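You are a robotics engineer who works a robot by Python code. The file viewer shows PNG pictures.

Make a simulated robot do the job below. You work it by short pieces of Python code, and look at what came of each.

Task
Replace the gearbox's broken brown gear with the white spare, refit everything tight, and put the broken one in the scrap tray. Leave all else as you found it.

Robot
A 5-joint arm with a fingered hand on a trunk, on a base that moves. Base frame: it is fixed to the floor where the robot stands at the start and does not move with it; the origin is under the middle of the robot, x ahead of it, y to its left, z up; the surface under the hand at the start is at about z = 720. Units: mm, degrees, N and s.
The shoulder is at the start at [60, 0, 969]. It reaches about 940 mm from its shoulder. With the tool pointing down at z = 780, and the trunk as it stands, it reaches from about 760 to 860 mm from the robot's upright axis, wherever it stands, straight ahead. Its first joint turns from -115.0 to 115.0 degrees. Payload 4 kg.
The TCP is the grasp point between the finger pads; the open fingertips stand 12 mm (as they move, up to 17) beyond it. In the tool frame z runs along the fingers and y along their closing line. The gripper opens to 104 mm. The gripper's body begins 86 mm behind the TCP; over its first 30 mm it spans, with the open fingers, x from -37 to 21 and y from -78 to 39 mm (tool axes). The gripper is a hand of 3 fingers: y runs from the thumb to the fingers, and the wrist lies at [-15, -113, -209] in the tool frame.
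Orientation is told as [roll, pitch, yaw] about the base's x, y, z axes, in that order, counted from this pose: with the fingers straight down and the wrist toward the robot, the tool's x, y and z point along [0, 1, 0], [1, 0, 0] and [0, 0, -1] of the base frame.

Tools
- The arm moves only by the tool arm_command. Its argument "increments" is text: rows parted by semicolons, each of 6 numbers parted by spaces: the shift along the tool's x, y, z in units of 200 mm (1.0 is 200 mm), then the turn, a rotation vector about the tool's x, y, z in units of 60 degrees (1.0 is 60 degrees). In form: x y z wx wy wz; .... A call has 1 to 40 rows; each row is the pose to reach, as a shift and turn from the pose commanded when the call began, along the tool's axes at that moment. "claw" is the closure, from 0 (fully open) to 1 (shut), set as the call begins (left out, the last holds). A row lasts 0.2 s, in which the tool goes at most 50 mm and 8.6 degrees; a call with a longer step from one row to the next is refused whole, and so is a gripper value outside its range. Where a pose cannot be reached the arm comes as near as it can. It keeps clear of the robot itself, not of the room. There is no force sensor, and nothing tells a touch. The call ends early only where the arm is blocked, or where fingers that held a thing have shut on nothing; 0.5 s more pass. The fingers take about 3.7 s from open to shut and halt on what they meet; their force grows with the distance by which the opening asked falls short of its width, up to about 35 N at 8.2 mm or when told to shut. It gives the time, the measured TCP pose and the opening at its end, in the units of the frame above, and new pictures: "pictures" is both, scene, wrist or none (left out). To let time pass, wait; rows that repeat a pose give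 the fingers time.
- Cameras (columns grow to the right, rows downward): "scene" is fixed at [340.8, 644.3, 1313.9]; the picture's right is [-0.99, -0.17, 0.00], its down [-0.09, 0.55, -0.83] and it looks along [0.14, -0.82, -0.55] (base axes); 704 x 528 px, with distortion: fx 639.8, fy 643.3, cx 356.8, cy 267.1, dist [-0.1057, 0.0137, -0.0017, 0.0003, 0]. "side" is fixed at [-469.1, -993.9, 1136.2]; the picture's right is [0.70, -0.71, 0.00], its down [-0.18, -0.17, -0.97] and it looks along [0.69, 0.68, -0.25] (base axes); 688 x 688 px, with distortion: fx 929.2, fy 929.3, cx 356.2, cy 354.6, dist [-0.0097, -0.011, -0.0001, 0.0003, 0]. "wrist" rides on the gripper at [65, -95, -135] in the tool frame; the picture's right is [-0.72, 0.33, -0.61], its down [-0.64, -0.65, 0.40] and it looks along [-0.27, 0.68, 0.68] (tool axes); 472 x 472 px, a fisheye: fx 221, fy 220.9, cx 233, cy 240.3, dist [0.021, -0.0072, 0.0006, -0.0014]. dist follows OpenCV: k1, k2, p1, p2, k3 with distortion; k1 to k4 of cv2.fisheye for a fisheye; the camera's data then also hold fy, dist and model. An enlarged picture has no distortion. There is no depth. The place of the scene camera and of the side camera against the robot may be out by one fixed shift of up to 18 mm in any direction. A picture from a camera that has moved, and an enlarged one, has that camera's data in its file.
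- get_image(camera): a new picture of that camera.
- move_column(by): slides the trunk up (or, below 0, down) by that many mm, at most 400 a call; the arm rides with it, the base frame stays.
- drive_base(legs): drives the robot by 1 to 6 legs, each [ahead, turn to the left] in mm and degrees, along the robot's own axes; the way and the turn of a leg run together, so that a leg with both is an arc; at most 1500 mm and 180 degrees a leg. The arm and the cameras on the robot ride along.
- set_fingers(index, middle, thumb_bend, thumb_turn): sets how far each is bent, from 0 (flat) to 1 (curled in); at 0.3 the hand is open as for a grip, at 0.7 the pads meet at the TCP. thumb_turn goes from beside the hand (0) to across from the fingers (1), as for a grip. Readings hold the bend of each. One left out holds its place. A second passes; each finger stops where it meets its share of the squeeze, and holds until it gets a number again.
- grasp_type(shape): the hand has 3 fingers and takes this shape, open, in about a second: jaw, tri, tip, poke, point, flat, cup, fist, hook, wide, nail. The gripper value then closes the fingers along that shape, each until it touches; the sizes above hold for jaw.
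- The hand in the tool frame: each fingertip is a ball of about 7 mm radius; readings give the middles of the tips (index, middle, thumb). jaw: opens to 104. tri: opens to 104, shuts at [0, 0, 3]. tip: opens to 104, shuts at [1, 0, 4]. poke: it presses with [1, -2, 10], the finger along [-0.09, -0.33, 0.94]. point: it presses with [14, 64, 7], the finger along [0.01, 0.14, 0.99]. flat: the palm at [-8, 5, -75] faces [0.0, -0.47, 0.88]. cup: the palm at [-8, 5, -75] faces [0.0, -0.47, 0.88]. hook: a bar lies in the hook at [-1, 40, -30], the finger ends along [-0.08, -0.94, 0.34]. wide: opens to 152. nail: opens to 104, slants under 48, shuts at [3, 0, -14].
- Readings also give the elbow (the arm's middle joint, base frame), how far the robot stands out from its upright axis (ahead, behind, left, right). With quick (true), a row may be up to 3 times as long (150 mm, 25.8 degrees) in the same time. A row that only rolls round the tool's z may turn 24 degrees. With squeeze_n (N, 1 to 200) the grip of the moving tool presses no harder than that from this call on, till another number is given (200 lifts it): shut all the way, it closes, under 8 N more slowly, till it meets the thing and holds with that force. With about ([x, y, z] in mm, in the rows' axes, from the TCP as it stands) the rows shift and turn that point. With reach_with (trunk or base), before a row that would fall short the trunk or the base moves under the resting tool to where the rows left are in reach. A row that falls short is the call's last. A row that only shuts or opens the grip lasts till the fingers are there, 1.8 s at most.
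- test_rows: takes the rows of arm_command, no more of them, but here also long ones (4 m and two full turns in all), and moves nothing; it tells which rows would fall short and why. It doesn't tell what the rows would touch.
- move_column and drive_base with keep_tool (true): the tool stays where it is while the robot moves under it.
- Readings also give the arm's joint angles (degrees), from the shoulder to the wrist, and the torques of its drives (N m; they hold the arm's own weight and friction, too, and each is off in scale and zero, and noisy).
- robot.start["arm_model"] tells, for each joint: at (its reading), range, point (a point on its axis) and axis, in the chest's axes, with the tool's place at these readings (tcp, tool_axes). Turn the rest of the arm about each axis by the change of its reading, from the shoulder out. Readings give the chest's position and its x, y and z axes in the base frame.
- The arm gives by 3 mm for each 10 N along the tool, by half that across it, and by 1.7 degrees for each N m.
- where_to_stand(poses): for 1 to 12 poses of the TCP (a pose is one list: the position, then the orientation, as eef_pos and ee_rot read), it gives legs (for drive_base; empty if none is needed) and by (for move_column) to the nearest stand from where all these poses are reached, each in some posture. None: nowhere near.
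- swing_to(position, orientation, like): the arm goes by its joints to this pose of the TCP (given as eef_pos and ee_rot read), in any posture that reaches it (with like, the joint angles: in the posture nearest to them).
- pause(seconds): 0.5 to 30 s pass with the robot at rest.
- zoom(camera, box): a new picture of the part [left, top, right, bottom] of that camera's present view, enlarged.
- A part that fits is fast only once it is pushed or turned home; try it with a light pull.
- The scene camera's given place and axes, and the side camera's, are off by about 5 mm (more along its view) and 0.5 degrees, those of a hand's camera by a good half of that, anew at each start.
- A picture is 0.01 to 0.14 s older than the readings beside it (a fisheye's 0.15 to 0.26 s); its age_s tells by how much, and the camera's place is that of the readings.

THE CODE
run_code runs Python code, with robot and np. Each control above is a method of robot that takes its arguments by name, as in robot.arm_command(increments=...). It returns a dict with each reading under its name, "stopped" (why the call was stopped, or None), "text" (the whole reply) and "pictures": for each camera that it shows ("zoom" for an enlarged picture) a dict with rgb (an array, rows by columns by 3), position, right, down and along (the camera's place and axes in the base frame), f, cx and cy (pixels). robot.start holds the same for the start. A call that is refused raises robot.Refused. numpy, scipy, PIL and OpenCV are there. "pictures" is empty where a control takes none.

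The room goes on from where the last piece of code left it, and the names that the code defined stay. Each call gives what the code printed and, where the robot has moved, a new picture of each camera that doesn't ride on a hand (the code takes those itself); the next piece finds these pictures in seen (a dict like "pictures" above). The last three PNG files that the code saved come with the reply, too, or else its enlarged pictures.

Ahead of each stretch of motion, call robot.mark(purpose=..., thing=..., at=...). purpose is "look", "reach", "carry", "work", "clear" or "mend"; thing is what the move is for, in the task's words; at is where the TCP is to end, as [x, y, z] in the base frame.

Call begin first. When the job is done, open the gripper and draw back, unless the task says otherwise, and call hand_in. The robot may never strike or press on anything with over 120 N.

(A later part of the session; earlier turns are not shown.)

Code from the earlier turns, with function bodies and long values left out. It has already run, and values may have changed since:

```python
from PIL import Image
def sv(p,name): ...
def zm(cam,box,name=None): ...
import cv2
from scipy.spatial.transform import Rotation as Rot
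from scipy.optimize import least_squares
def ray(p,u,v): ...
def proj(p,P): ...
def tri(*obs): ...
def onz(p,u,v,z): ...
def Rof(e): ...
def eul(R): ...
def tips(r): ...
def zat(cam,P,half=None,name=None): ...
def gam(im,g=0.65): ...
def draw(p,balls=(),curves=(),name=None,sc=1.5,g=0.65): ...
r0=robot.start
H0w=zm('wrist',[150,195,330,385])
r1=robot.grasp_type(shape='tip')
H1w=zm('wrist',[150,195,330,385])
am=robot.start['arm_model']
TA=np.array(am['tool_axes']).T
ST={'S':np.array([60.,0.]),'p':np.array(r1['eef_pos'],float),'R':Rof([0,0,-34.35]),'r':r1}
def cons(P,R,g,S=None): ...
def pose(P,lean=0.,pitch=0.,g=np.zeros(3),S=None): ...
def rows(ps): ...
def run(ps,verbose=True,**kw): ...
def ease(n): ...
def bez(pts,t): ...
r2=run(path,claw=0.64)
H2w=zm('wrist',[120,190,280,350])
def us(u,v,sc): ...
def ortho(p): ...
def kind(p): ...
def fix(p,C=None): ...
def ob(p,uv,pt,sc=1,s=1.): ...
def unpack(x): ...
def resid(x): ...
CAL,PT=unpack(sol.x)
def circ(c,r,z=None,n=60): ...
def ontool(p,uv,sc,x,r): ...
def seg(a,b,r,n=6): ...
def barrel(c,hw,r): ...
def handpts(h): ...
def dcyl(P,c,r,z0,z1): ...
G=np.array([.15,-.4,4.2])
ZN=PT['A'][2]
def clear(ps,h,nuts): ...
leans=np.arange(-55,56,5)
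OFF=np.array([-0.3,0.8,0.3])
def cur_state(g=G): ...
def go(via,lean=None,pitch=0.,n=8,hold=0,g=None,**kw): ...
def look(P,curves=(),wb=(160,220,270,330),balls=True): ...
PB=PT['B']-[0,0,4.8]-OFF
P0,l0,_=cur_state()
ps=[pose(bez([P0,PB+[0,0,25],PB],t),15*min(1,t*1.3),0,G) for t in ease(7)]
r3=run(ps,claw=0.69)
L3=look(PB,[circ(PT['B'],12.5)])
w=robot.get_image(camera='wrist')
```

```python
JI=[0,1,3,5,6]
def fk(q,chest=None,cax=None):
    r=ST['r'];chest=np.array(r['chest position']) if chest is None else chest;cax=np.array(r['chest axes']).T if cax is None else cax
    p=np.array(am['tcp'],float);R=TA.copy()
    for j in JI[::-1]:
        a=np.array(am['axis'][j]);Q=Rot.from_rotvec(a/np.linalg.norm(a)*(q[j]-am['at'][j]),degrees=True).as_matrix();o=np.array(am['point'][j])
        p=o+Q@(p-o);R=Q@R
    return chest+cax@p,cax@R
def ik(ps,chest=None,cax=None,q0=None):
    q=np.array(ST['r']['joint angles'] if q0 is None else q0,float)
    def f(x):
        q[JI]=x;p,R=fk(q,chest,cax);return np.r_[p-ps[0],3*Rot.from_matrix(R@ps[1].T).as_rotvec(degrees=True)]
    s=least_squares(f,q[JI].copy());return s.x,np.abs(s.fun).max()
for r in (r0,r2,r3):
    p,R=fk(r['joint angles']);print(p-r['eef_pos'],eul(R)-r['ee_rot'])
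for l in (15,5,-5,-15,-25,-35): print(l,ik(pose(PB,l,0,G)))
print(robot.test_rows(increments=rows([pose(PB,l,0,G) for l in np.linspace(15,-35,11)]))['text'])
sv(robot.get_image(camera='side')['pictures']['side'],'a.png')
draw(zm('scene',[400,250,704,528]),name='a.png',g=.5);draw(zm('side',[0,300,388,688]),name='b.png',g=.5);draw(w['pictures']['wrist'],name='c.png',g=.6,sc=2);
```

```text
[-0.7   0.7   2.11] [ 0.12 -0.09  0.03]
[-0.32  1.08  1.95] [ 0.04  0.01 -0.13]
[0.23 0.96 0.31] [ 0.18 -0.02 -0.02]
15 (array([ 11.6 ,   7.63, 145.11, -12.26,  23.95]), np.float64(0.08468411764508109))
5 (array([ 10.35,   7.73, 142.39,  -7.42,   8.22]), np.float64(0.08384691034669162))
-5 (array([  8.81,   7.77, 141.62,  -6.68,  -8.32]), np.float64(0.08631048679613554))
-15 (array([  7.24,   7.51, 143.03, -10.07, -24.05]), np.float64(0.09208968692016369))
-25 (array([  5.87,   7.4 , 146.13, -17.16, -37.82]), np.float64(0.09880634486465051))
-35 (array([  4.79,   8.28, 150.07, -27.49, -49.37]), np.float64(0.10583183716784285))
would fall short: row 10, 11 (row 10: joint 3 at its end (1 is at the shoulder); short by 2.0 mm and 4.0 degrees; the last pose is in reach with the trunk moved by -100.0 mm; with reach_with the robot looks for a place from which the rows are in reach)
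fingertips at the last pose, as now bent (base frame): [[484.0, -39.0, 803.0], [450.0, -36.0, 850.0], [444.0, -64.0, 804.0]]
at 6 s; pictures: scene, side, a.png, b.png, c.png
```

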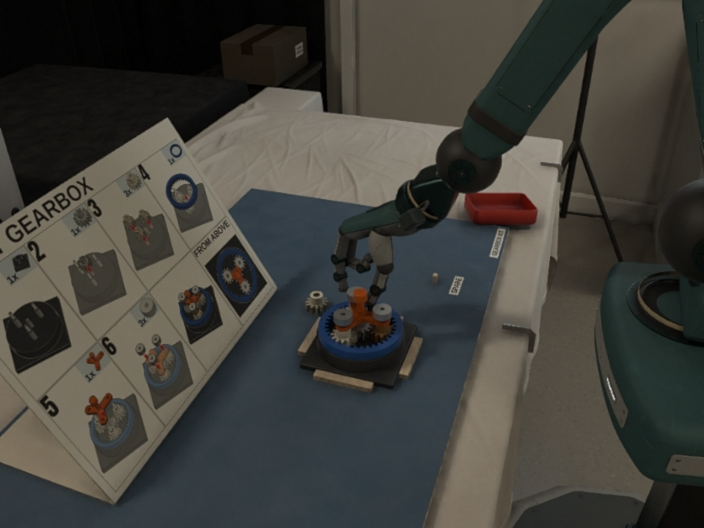

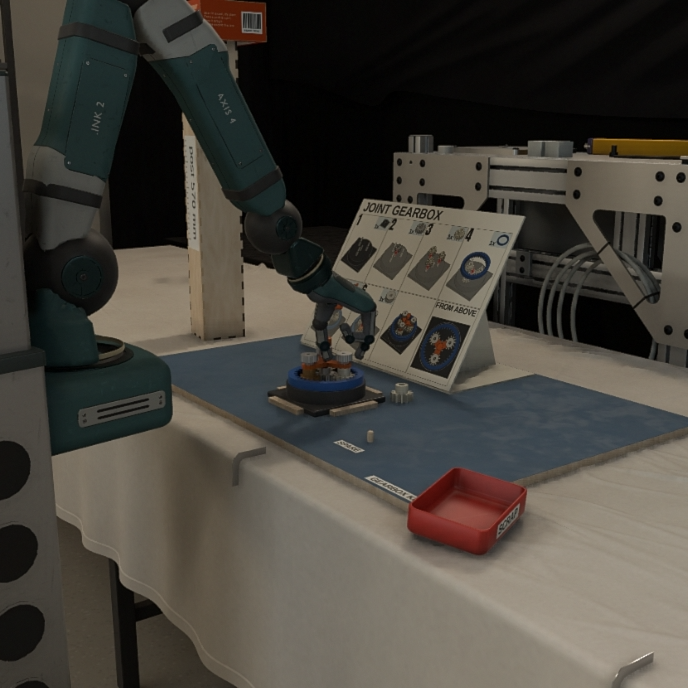

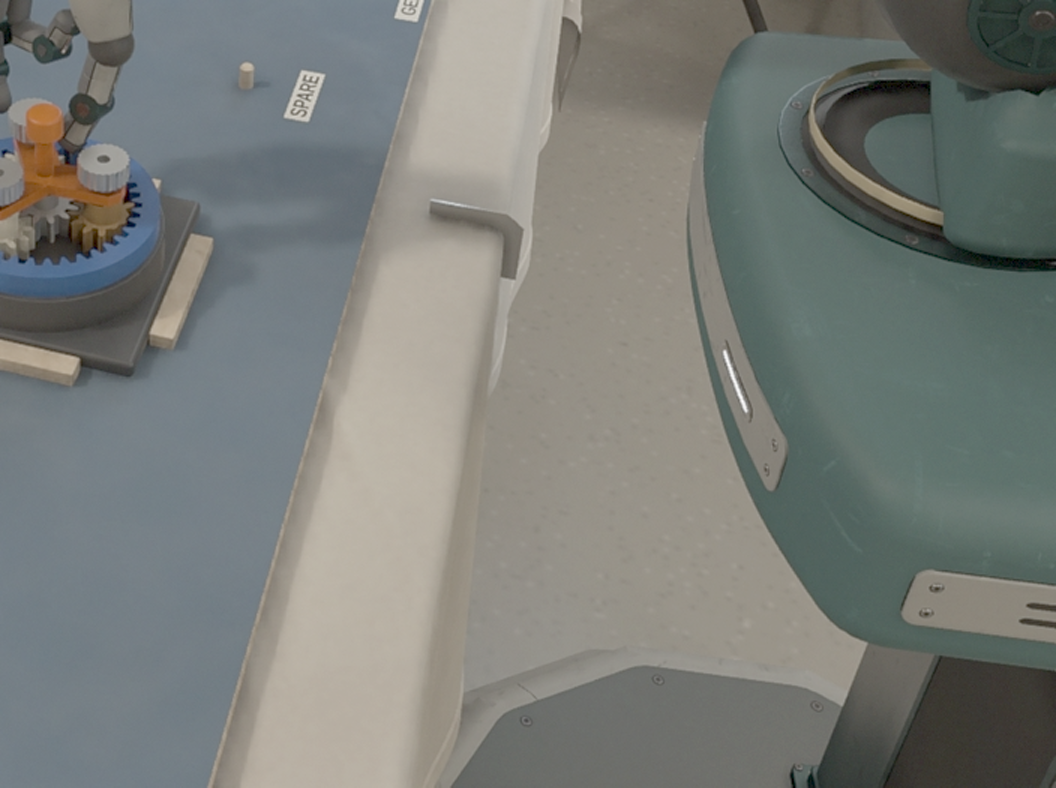

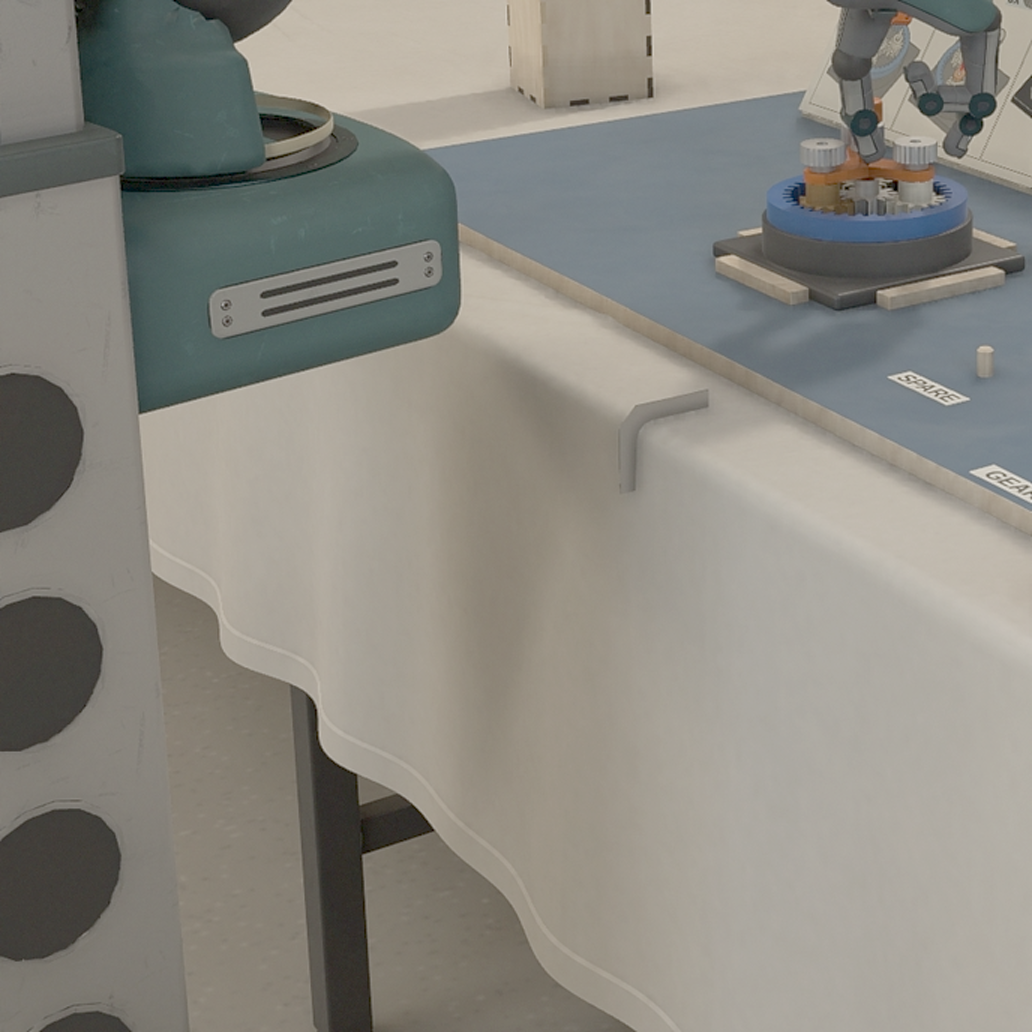

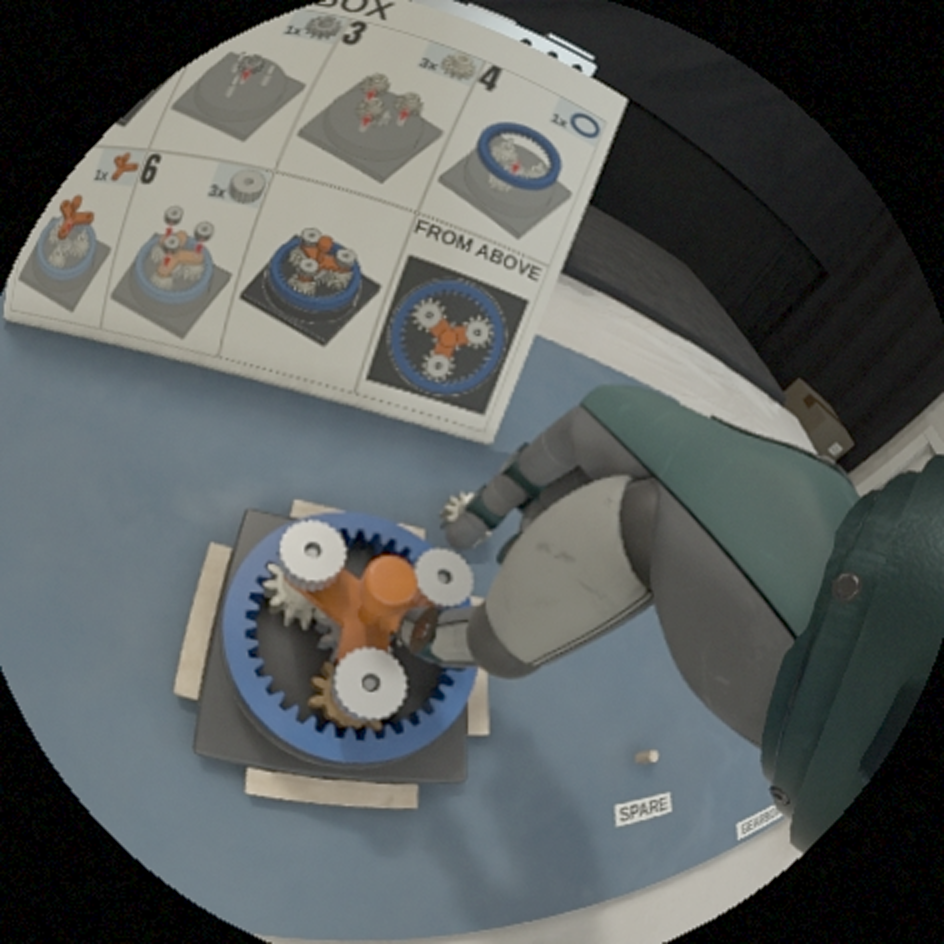

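```python
s,d,wz=L3
Ti=tri((s,*us(378,302,1.3)),(d,*us(536,465,1.3)));Tt=tri((s,*us(588,402,1.3)),(d,*us(286,478,1.3)))
print(Ti,Tt);mid=(Ti[0]+Tt[0])/2;print('mid',mid,'nut',PT['B'],'tool',ST['R'].T@(mid-PT['B']))
Rr=Rof(r3['ee_rot'])
print(Rr.T@(Ti[0]-r3['eef_pos']),Rr.T@(Tt[0]-r3['eef_pos']))
s=fix(zat('scene',PB,30));d=fix(zat('side',PB,30));wz=fix(zm('wrist',[160,220,270,330]))
b=[(Ti[0],7.2),(Tt[0],8)]
draw(s,b,[],'a.png',1.3);draw(d,b,[],'b.png',1.3);draw(wz,b,[circ(PT['B'],3.2)],'c.png',2);
```

```text
(array([484.22, -63.86, 803.51]), [array([-0.05,  0.03, -0.05]), array([ 0.05, -0.03,  0.05])]) (array([442.49, -39.16, 804.32]), [array([ 0.12, -0.07,  0.12]), array([-0.12,  0.07, -0.12])])
mid [463.36 -51.51 803.92] nut [464.11 -51.69 806.89] tool [-0.99 -0.74  2.81]
[-0.42 23.53  6.44] [ -0.09 -24.96   5.6 ]
at 6 s; pictures: a.png, b.png, c.png
```

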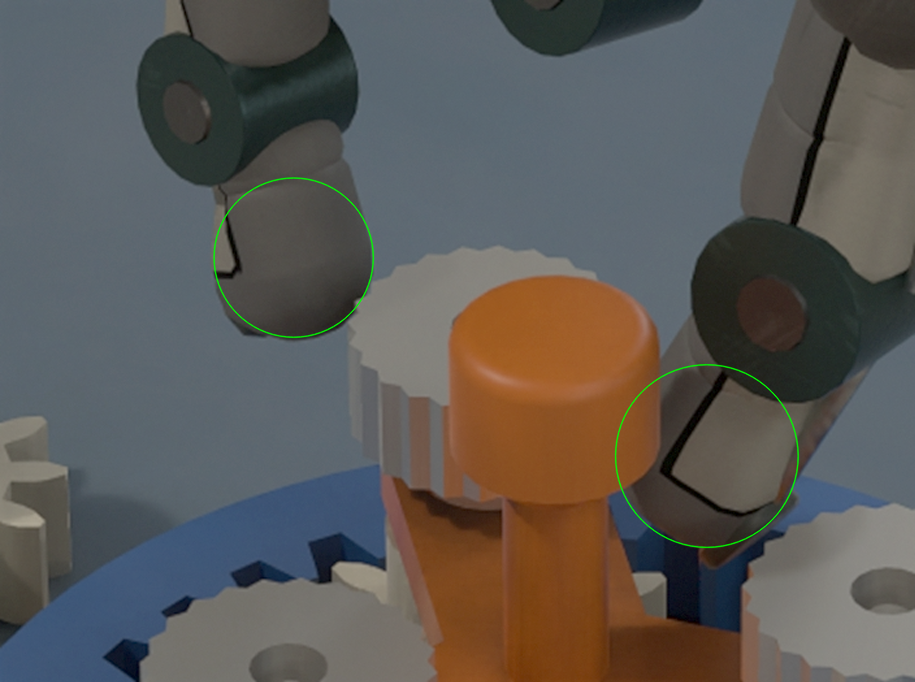

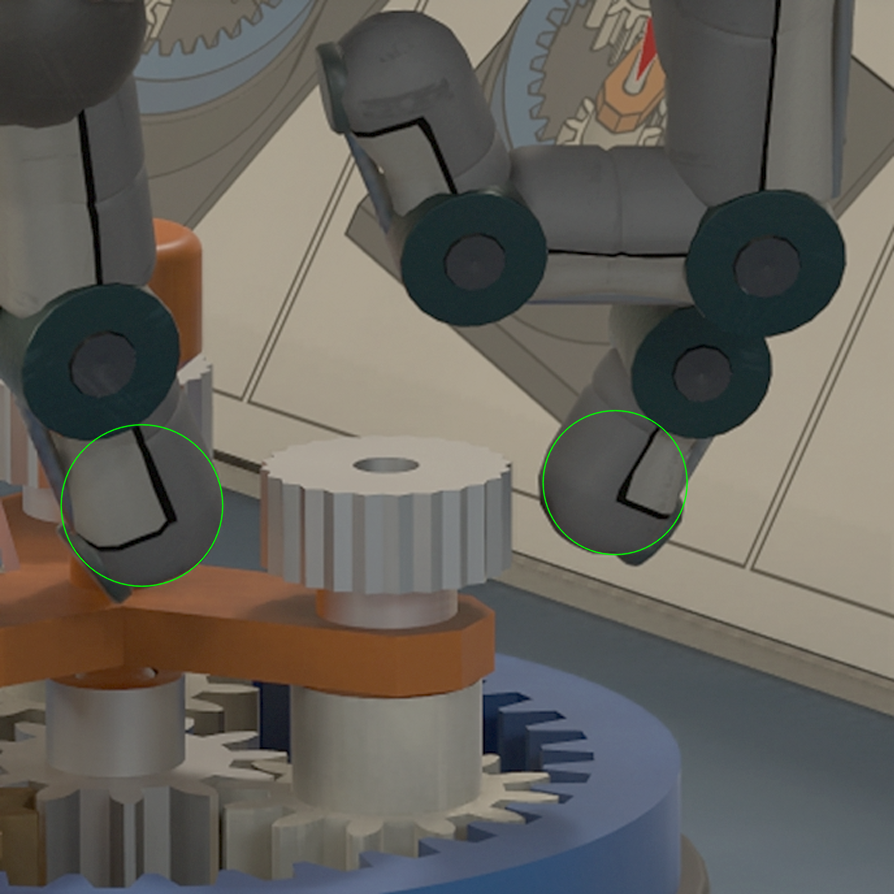

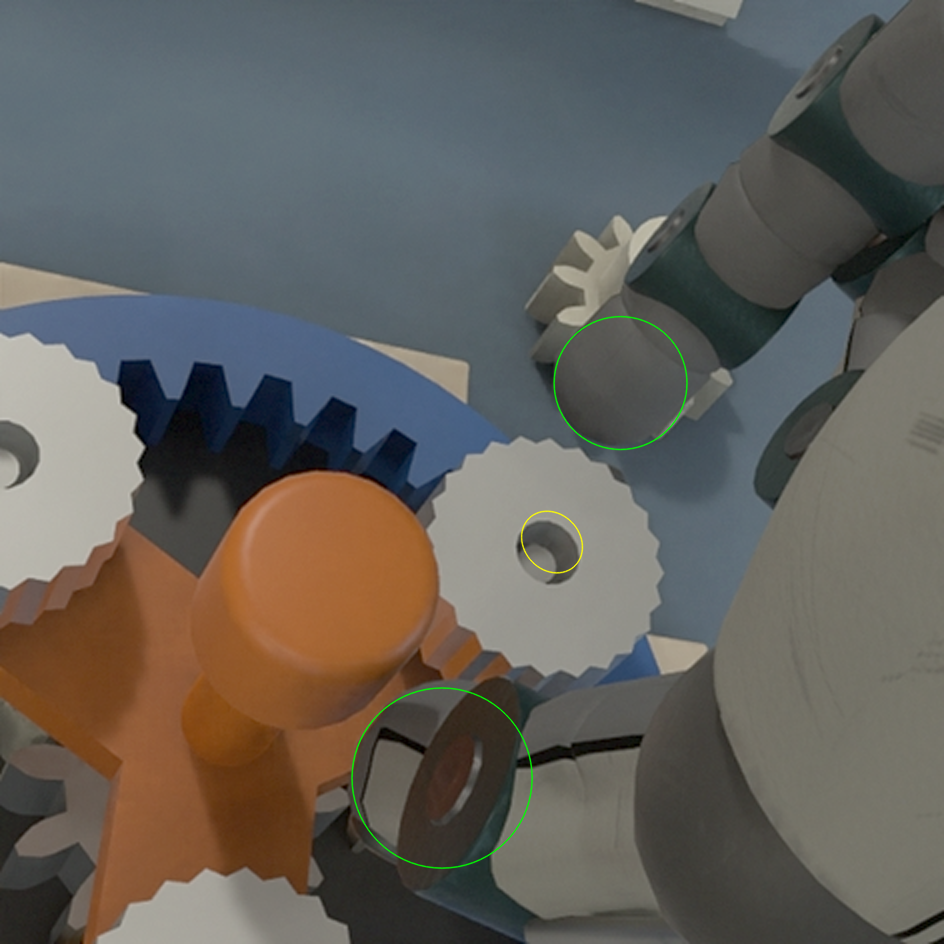

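```python
PB=PB+[0.5,-0.2,-1.0]
robot.mark(purpose='work',thing='gearbox nut (right)',at=PB.tolist())
r4=run([pose(PB,15,0,G)]*3,claw=1,squeeze_n=15)
def look(P,curves=(),wb=(160,220,270,330),balls=False,half=40):
    r=ST['r'];T=tips(r);b=[(T[0],7.2),(T[2],8)] if balls else []
    s=fix(zat('scene',P,half));d=fix(zat('side',P,half));w=fix(zm('wrist',list(wb)))
    draw(s,b,curves,'a.png',1);draw(d,b,curves,'b.png',1);draw(w,b,curves,'c.png',1.5)
    return s,d,w
L4=look(PT['B'],balls=True)
```

```text
t 6.9 pos [464.5, -52.9, 806.0] rot [15.2, -0.2, -30.4] err [-0.13  1.06  1.19] [ 0.07 -0.27  0.12] w 19.7 tips [-0.7, 17.0, 3.6] [-0.1, -18.0, 2.2] tq [-0.05 -9.2  -3.08 -0.67 -0.15]
at 7 s; pictures: scene, side, a.png, b.png, c.png
```

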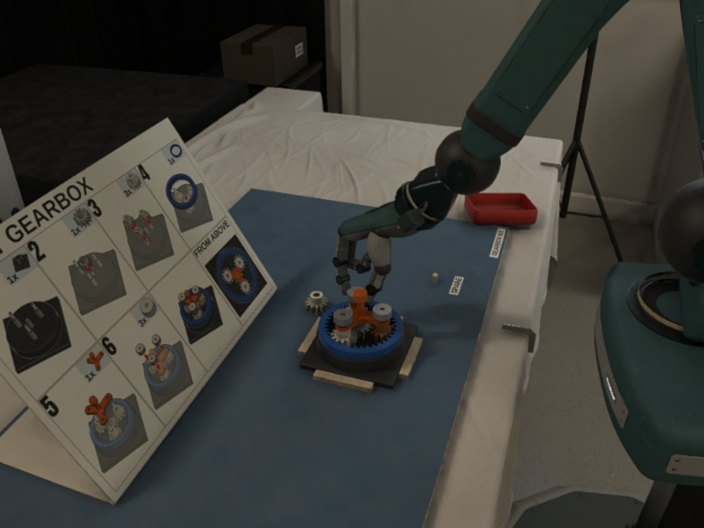

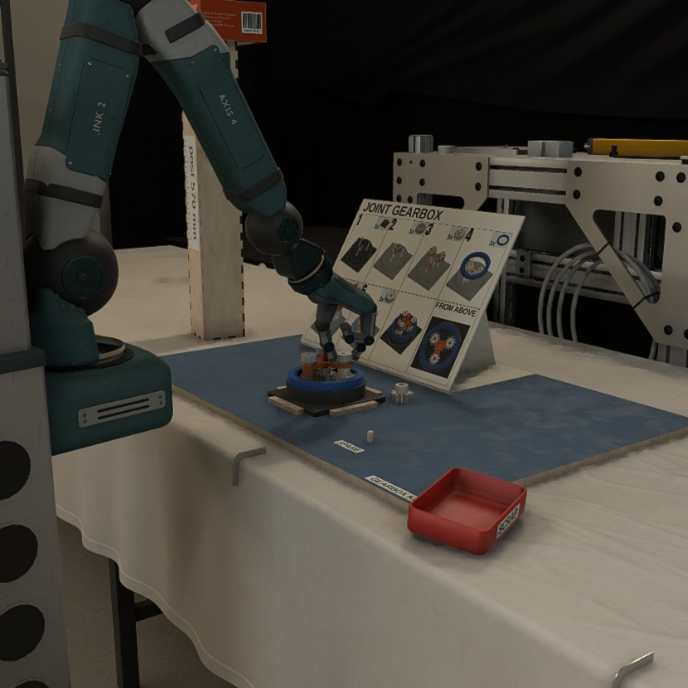

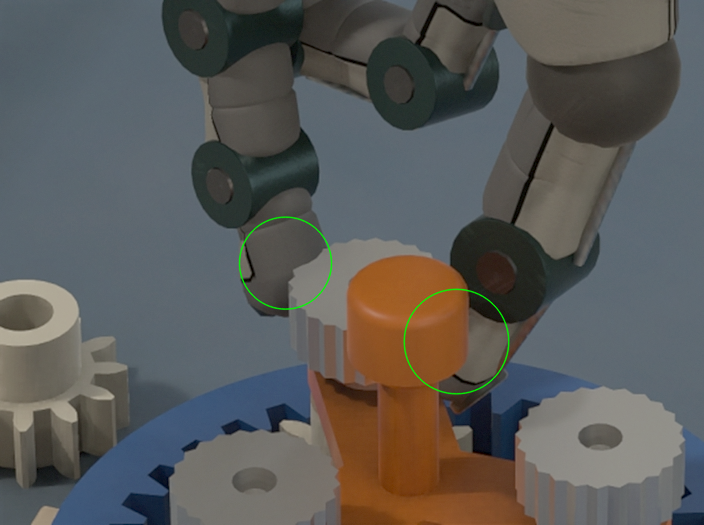

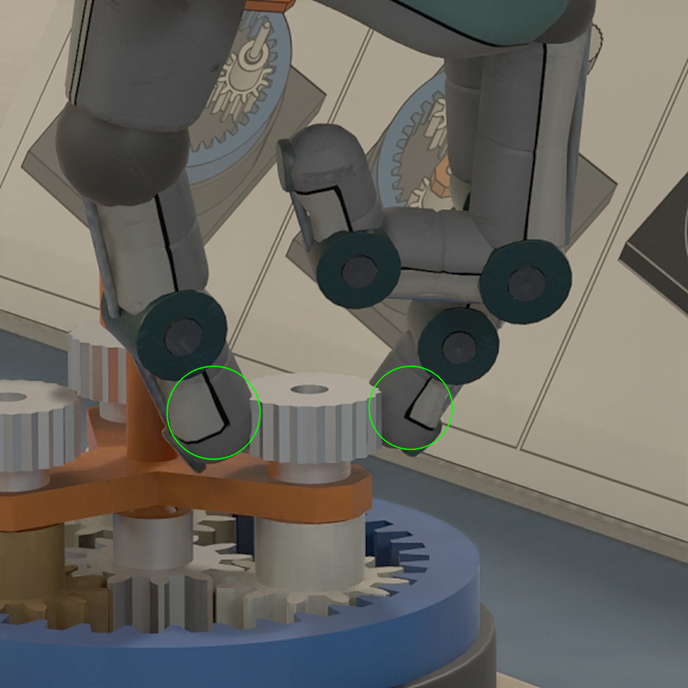

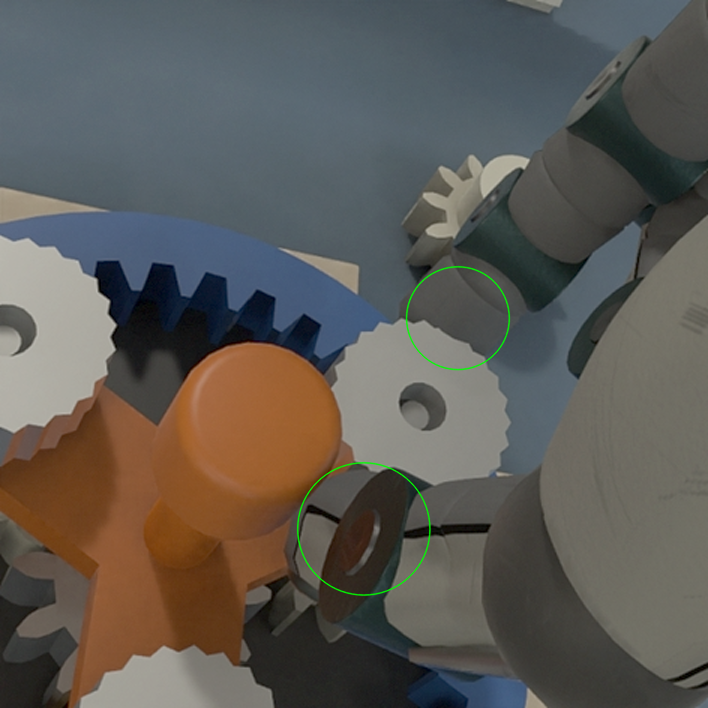

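```python
def stroke_poses(P0,l0,P1,l1,step=8.2,g=None,pitch=0.):
    g=G if g is None else g
    ts=np.linspace(0,1,61);pp=[pose(P0+(P1-P0)*t,l0+(l1-l0)*t,pitch,g) for t in ts]
    s=np.r_[0,np.cumsum([np.degrees(Rot.from_matrix(a[1].T@b[1]).magnitude()) for a,b in zip(pp,pp[1:])])]
    yw=np.array([eul(p[1])[2] for p in pp]);fr=(yw-yw[0])/(yw[-1]-yw[0])
    n=int(np.ceil(s[-1]/step));tt=np.interp(np.arange(1,n+1)/n*s[-1],s,ts)
    return [pose(P0+(P1-P0)*np.interp(t,ts,fr),l0+(l1-l0)*t,pitch,g) for t in tt]
ps=stroke_poses(PB,15,PB+[0,0,0.4],-22);print(len(ps))
r5=run(ps)
L5=look(PT['B'])
```

```text
8
t 8.9 pos [464.7, -50.6, 806.5] rot [-22.0, -0.3, 20.2] err [-0.09  0.61  1.36] [ 0.1  -0.28 -0.02] w 18.7 tips [-0.7, 17.0, 3.6] [1.2, -17.9, 2.7] tq [ 0.4  -8.31 -2.13 -0.34 -0.26]
at 9 s; pictures: scene, side, a.png, b.png, c.png
```

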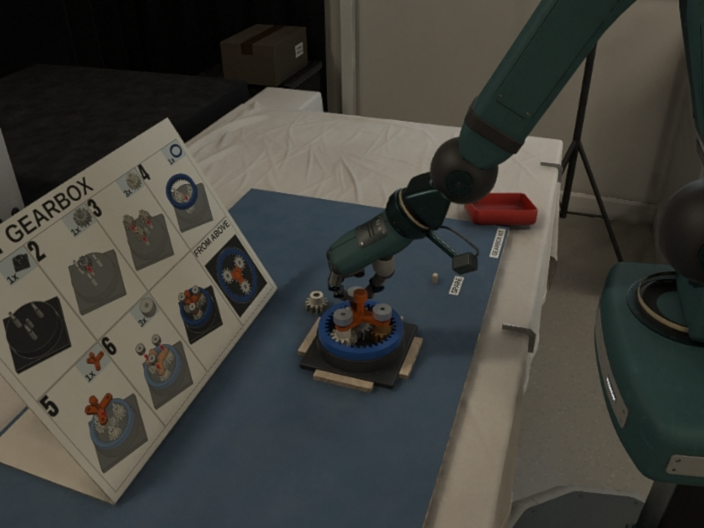

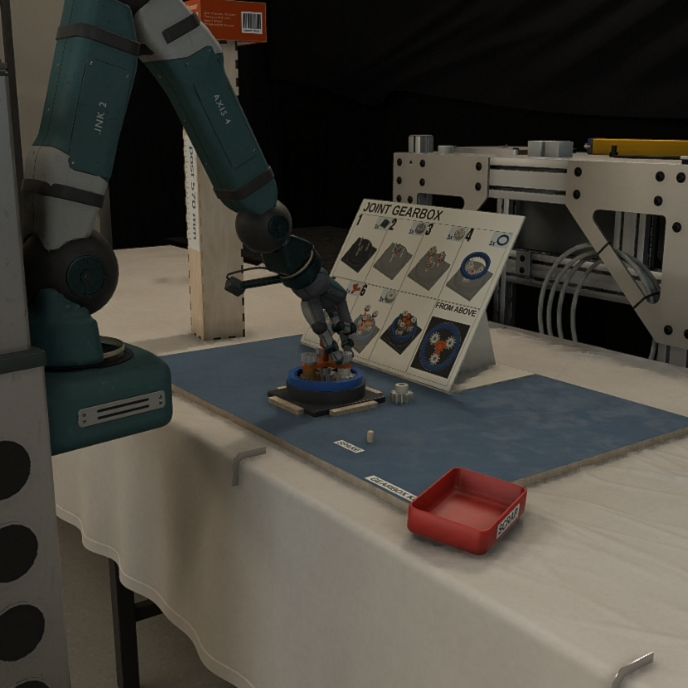

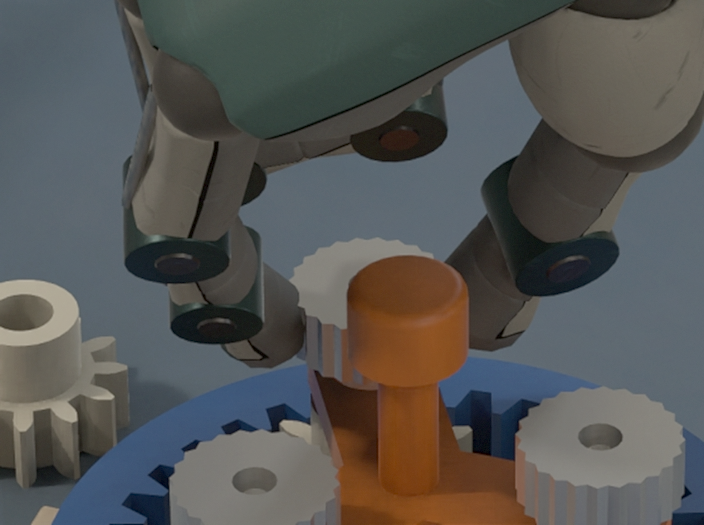

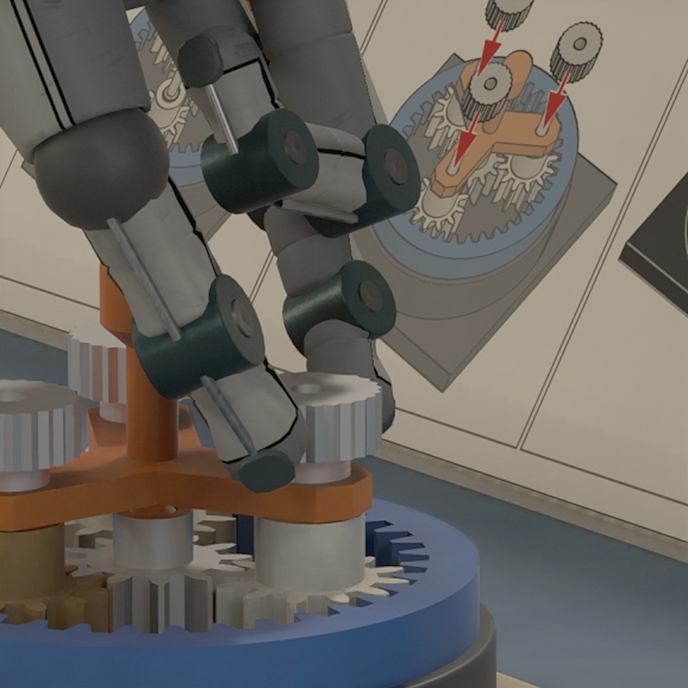

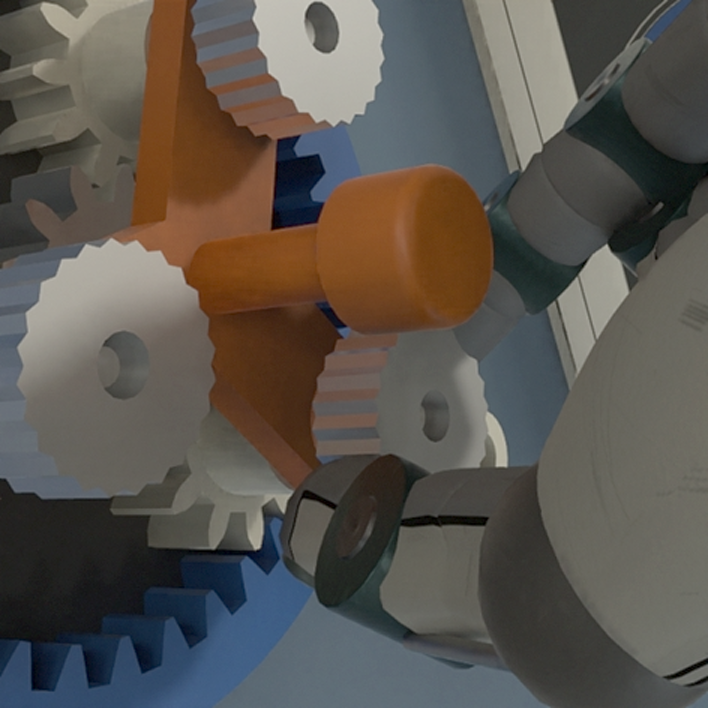

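```python
def gray(p): return np.asarray(p['rgb']).astype(np.float32).mean(2)
def shift(pa,pb,box,m=12):
    a=gray(pa);b=gray(pb);l,t,r,bt=box
    res=cv2.matchTemplate(b[t-m:bt+m,l-m:r+m],a[t:bt,l:r],cv2.TM_CCOEFF_NORMED)
    y,x=np.unravel_index(res.argmax(),res.shape)
    def sub(f): return (f[0]-f[2])/(2*(f[0]-2*f[1]+f[2]))
    try: return np.array([x-m+sub(res[y,x-1:x+2]),y-m+sub(res[y-1:y+2,x]),res.max()])
    except Exception: return np.array([x-m,y-m,res.max()])
print('hole',shift(L4[1],L5[1],(296,379,345,399)),'nutA',shift(L4[1],L5[1],(14,385,70,470)),'ring',shift(L4[1],L5[1],(380,520,490,640)),'px/mm',L4[1]['f']/1370)
print('scene top',shift(L4[0],L5[0],(320,228,420,256)),'knob',shift(L4[0],L5[0],(350,270,450,400)))
a=np.hstack([gam(L4[0]['rgb'])[220:400,270:450],gam(L5[0]['rgb'])[220:400,270:450]]);b=np.hstack([gam(L4[1]['rgb'])[350:530,230:410],gam(L5[1]['rgb'])[350:530,230:410]])
Image.fromarray(cv2.resize(np.vstack([a,b]),None,fx=3,fy=3,interpolation=cv2.INTER_CUBIC)).save('a.png')
```

```text
hole [12.    3.    0.53] nutA [ 0.   12.    0.26] ring [0.   0.01 0.99] px/mm 5.833138686131386
scene top [ 0.76 -0.63  0.89] knob [-12.    12.     0.22]
at 9 s; pictures: a.png
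```

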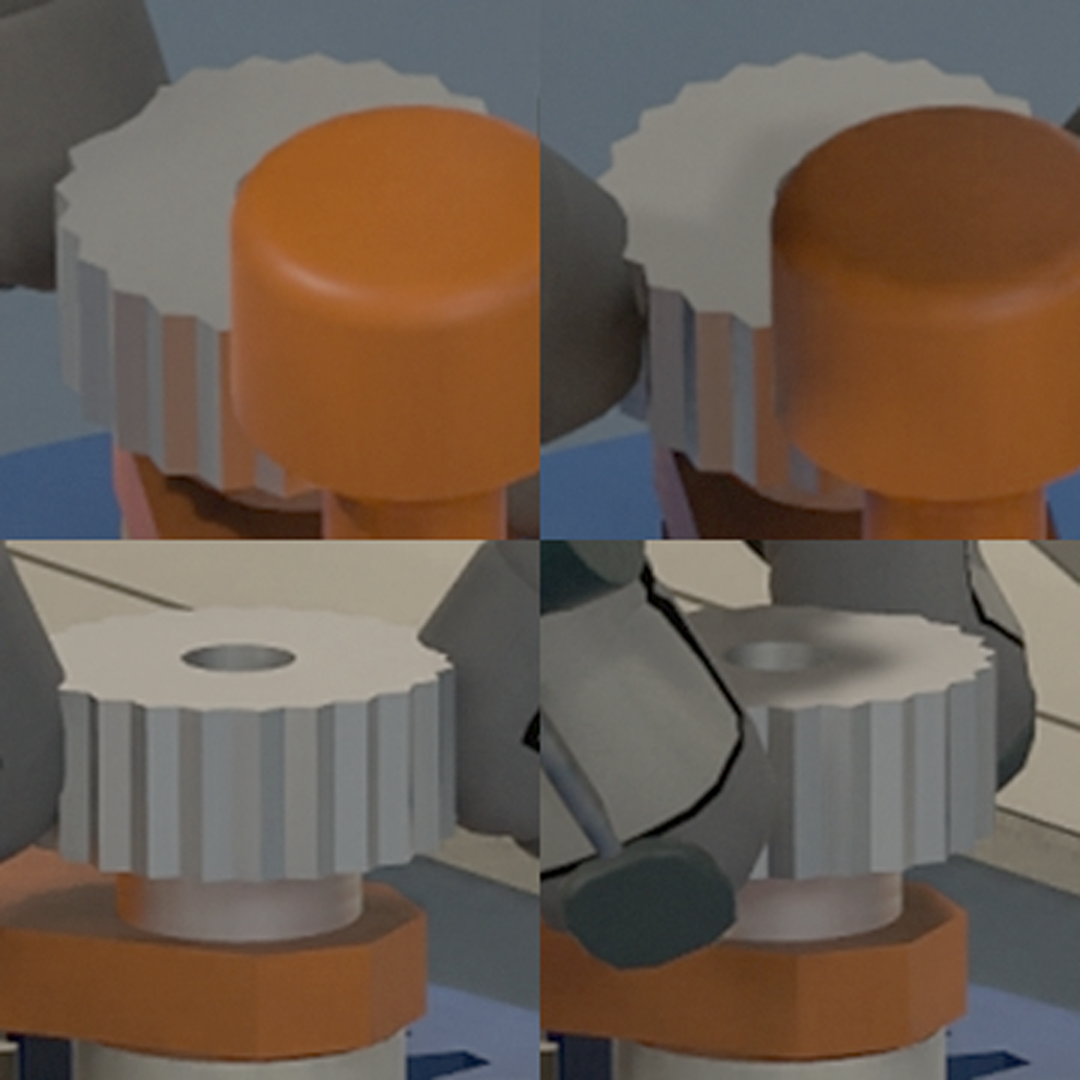

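```python
from scipy.ndimage import map_coordinates,gaussian_filter
def rimfit(p,c,a0,a1,zr=(-1,3)):
    """height of the nut's top rim and ridge phase, from the silhouette over world angles a0..a1"""
    im=gaussian_filter(np.asarray(p['rgb']).astype(float),(0.7,0.7,0))
    an=np.radians(np.arange(a0,a1,1.0));zs=np.arange(zr[0],zr[1],0.02);E=[]
    for a in an:
        P=np.stack([np.full_like(zs,c[0]+12.15*np.cos(a)),np.full_like(zs,c[1]+12.15*np.sin(a)),c[2]+zs],1);uv=proj(p,P)
        v=np.stack([map_coordinates(im[...,k],[uv[:,1],uv[:,0]],order=1) for k in range(3)],1)
        g=np.linalg.norm(gaussian_filter(v,(5,0),order=(1,0),mode='nearest'),axis=1);E.append(zs[g.argmax()])
    E=np.array(E);A=np.stack([np.ones_like(an),np.cos(24*an),np.sin(24*an)],1)
    s=least_squares(lambda x:A@x-E,[np.median(E),0,0],loss='soft_l1',f_scale=.05)
    return round(s.x[0],2),round(np.degrees(np.arctan2(s.x[2],s.x[1]))/24%15,1),round(np.hypot(*s.x[1:]),2),round(np.median(abs(s.fun)),2)
print(rimfit(L4[0],PT['B'],-110,-50),rimfit(L5[0],PT['B'],-110,-50))
def cycle(P,l0,l1,dz=0.5,sq=15,op=0.69,verbose=False,pitch=0.):
    Pc,lc,_=cur_state()
    run([(ST['p'],ST['R'])]+stroke_poses(Pc,lc,P,l0,pitch=pitch),claw=op,verbose=verbose)
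    if ST['r']['stopped']: raise RuntimeError('stopped')
    r=run([(ST['p'],ST['R'])]+stroke_poses(P,l0,P+[0,0,dz],l1,pitch=pitch),claw=1,squeeze_n=sq,verbose=True)
    if r['stopped']: raise RuntimeError('stopped')
    return r
nB=1
for i in range(2):
    cycle(PB+[0,0,.12*nB],15,-24,verbose=True);nB+=1
    print(nB,rimfit(fix(zat('scene',PT['B'],40)),PT['B'],-110,-50))
L6=look(PT['B'])
```

```text
(np.float64(-0.07), np.float64(6.3), np.float64(0.23), np.float64(0.02)) (np.float64(0.04), np.float64(4.8), np.float64(0.24), np.float64(0.02))
t 11.9 pos [465.1, -53.8, 804.9] rot [15.0, 0.0, -30.6] err [ 0.47  0.16 -0.03] [ 0.   -0.   -0.08] w 32.0 tips [0.0, 22.3, 4.1] [0.1, -24.5, 3.3] tq [ 0.63 -9.59 -3.43 -0.58 -0.23]  
t 15.2 pos [465.2, -51.7, 805.6] rot [-24.0, -0.1, 22.5] err [ 0.52 -0.61  0.29] [ 0.04 -0.09  0.1 ] w 18.3 tips [1.0, 14.6, 3.5] [1.4, -19.2, 2.9] tq [ 1.06 -9.02 -3.35 -0.71 -0.22]  
2 (np.float64(0.19), np.float64(14.6), np.float64(0.22), np.float64(0.02))
t 18.3 pos [464.3, -52.9, 805.3] rot [15.0, 0.1, -30.5] err [-0.33  1.06  0.25] [0.05 0.09 0.02] w 32.6 tips [0.1, 23.7, 4.4] [-0.1, -23.3, 3.4] tq [ 0.53 -8.96 -3.38 -0.59 -0.26]  
t 21.3 pos [465.9, -50.2, 806.9] rot [-23.8, -0.1, 22.4] err [1.22 0.89 1.47] [ 0.22 -0.02  0.  ] w 19.4 tips [0.5, 15.5, 3.8] [0.2, -17.5, 3.4] tq [ -0.95 -10.1   -3.39  -0.81  -0.11]  
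3 (np.float64(0.32), np.float64(12.6), np.float64(0.23), np.float64(0.02))
at 21 s; pictures: scene, side, a.png, b.png, c.png
```

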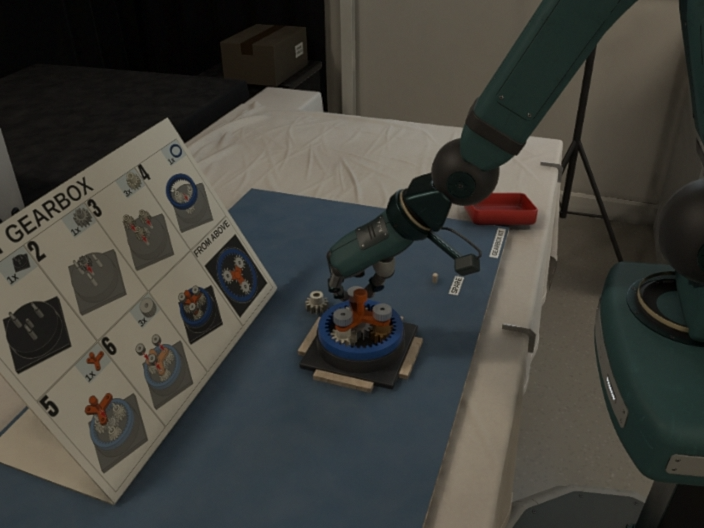

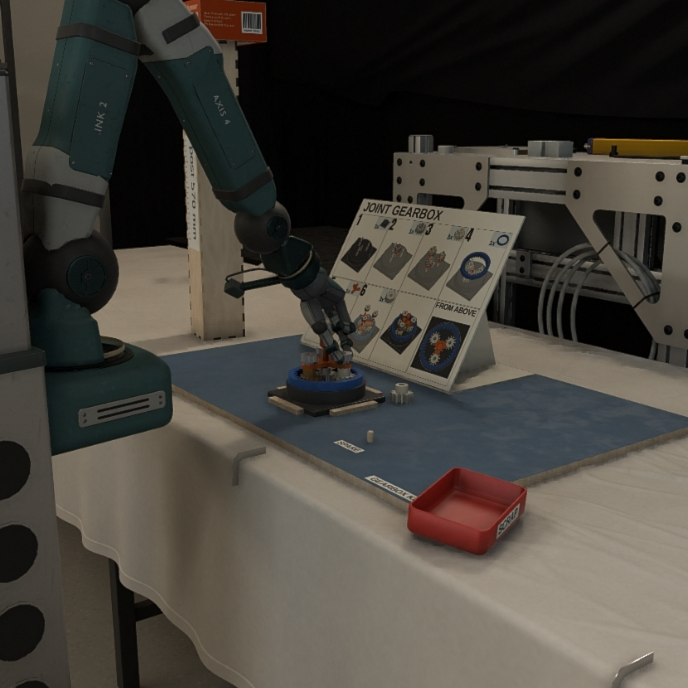

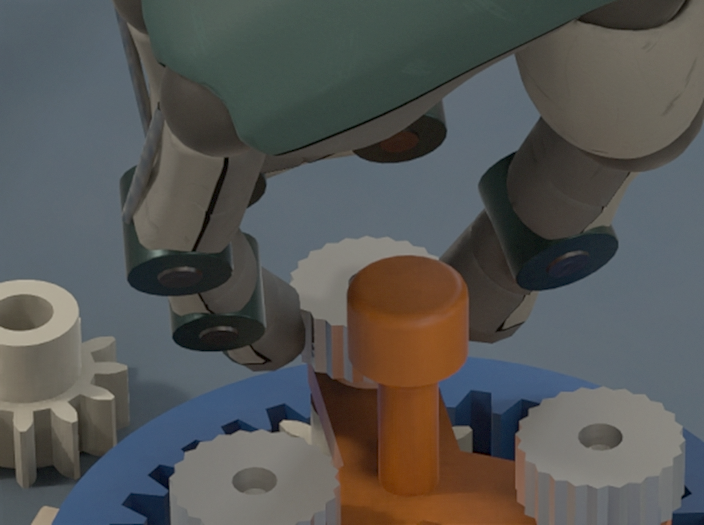

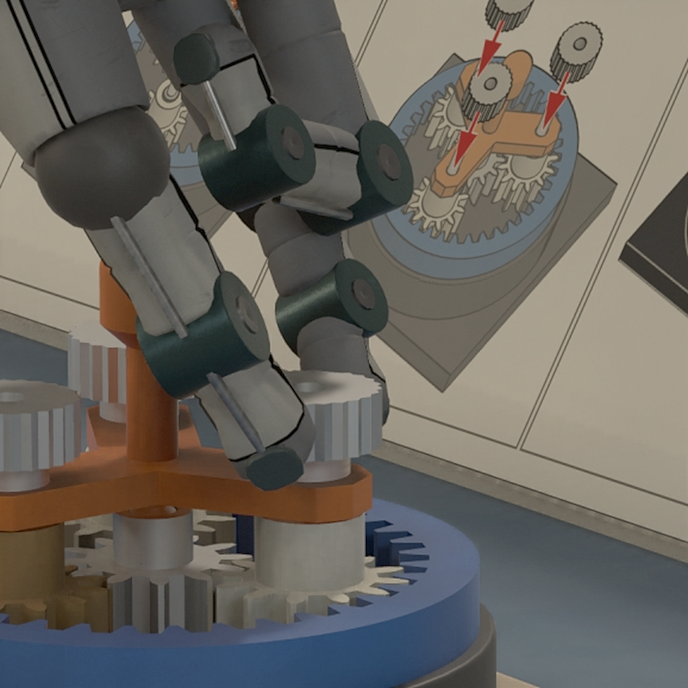

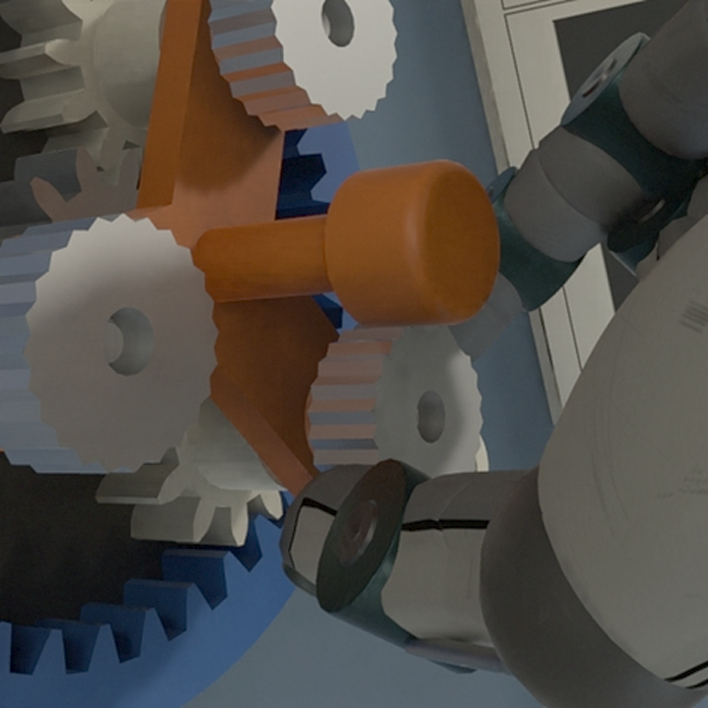

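```python
hB=0.39
for i in range(12):
    cycle(PB+[0,0,hB],15,-24,dz=1.2);nB+=1
    f=rimfit(fix(zat('scene',PT['B'],40)),PT['B'],-110,-50,(hB-1,hB+3));h=f[0]+.07
    print(nB,np.array(f),round(h-hB,2));dh=h-hB;hB=h
    if dh>0.35 or dh<0.04: break
L6=look(PT['B'])
```

```text
t 27.6 pos [465.3, -50.5, 807.8] rot [-24.2, -0.1, 22.6] err [0.62 0.59 1.52] [-0.15 -0.17  0.2 ] w 18.1 tips [0.0, 16.3, 4.6] [0.4, -18.8, 3.5] tq [ -0.48 -11.14  -5.4   -1.7   -0.26]  
4 [0.46 3.7  0.23 0.01] 0.14
t 34.0 pos [464.8, -50.5, 806.7] rot [-23.9, -0.1, 22.4] err [0.12 0.59 0.28] [ 0.13 -0.05  0.  ] w 20.2 tips [0.4, 15.6, 4.3] [0.1, -17.7, 3.2] tq [-0.7  -9.21 -3.7  -0.73 -0.09]  
5 [0.62 0.6  0.23 0.02] 0.16
t 40.3 pos [466.0, -52.3, 807.7] rot [-23.8, -0.1, 22.3] err [ 1.32 -1.21  1.12] [ 0.22 -0.02 -0.1 ] w 21.7 tips [0.1, 14.8, 3.4] [-0.1, -18.0, 1.7] tq [-1.54 -9.58 -2.79 -0.66 -0.02]  
6 [0.74 7.2  0.23 0.02] 0.12
t 46.6 pos [465.3, -50.8, 807.3] rot [-23.9, 0.0, 22.3] err [0.62 0.29 0.6 ] [ 0.09  0.04 -0.1 ] w 20.3 tips [0.2, 14.6, 4.3] [0.7, -18.5, 2.8] tq [  0.54 -10.01  -3.64  -0.6   -0.23]  
7 [0.86 7.7  0.23 0.02] 0.12
t 52.9 pos [465.2, -50.4, 807.7] rot [-23.8, 0.1, 22.3] err [0.52 0.69 0.88] [ 0.15  0.17 -0.1 ] w 19.9 tips [-0.7, 14.5, 4.2] [1.2, -18.0, 2.5] tq [  0.45 -10.63  -4.16  -1.14  -0.23]  
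8 [ 1.01 14.2   0.23  0.02] 0.15
t 59.9 pos [465.4, -52.1, 807.2] rot [-24.0, 0.0, 22.5] err [ 0.72 -1.01  0.23] [0.  0.  0.1] w 19.6 tips [-0.1, 14.8, 4.1] [0.9, -19.2, 3.2] tq [  0.61 -11.47  -5.25  -1.39  -0.24]  
9 [ 1.13 11.2   0.22  0.02] 0.12
t 66.3 pos [465.5, -51.2, 809.1] rot [-24.0, 0.1, 22.4] err [ 0.82 -0.11  2.01] [-0.04  0.09  0.  ] w 18.4 tips [0.1, 14.9, 3.2] [2.7, -18.4, 1.4] tq [  1.32 -10.11  -3.22  -0.58  -0.32]  
10 [1.29 0.   0.23 0.02] 0.16
t 73.6 pos [466.3, -51.1, 807.9] rot [-24.1, 0.0, 22.4] err [ 1.62 -0.01  0.65] [-0.09 -0.04  0.  ] w 20.8 tips [0.2, 14.3, 3.9] [2.4, -19.5, 2.0] tq [ 1.04 -8.94 -1.6  -0.09 -0.23]  
11 [1.4  9.9  0.22 0.02] 0.11
t 80.6 pos [465.5, -50.4, 807.5] rot [-24.0, -0.3, 22.2] err [0.82 0.69 0.14] [ 0.11 -0.28 -0.2 ] w 18.5 tips [-0.5, 15.8, 3.9] [0.8, -18.6, 3.0] tq [ -0.89 -10.91  -4.51  -1.42  -0.12]  
12 [1.53 1.8  0.24 0.02] 0.13
t 87.5 pos [464.6, -52.0, 808.4] rot [-23.9, 0.2, 22.5] err [-0.08 -0.91  0.91] [0.02 0.22 0.1 ] w 19.8 tips [0.9, 15.6, 3.7] [0.2, -17.8, 2.9] tq [ -0.39 -10.95  -4.48  -1.49  -0.19]  
13 [ 1.7  12.7   0.23  0.02] 0.17
t 94.1 pos [466.2, -50.6, 809.0] rot [-24.0, 0.1, 22.5] err [1.52 0.49 1.34] [-0.04  0.09  0.1 ] w 18.5 tips [0.3, 15.1, 4.4] [0.0, -19.2, 3.5] tq [  0.79 -10.62  -4.24  -1.27  -0.22]  
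14 [ 1.81 11.6   0.22  0.02] 0.11
t 100.6 pos [465.8, -50.8, 808.3] rot [-24.0, 0.1, 22.5] err [1.12 0.29 0.53] [-0.04  0.09  0.1 ] w 18.7 tips [-0.1, 14.9, 4.1] [1.9, -17.5, 3.3] tq [ -0.19 -11.77  -5.44  -1.67  -0.21]  
15 [1.96 2.1  0.23 0.02] 0.15
at 101 s; pictures: scene, side, a.png, b.png, c.png
```

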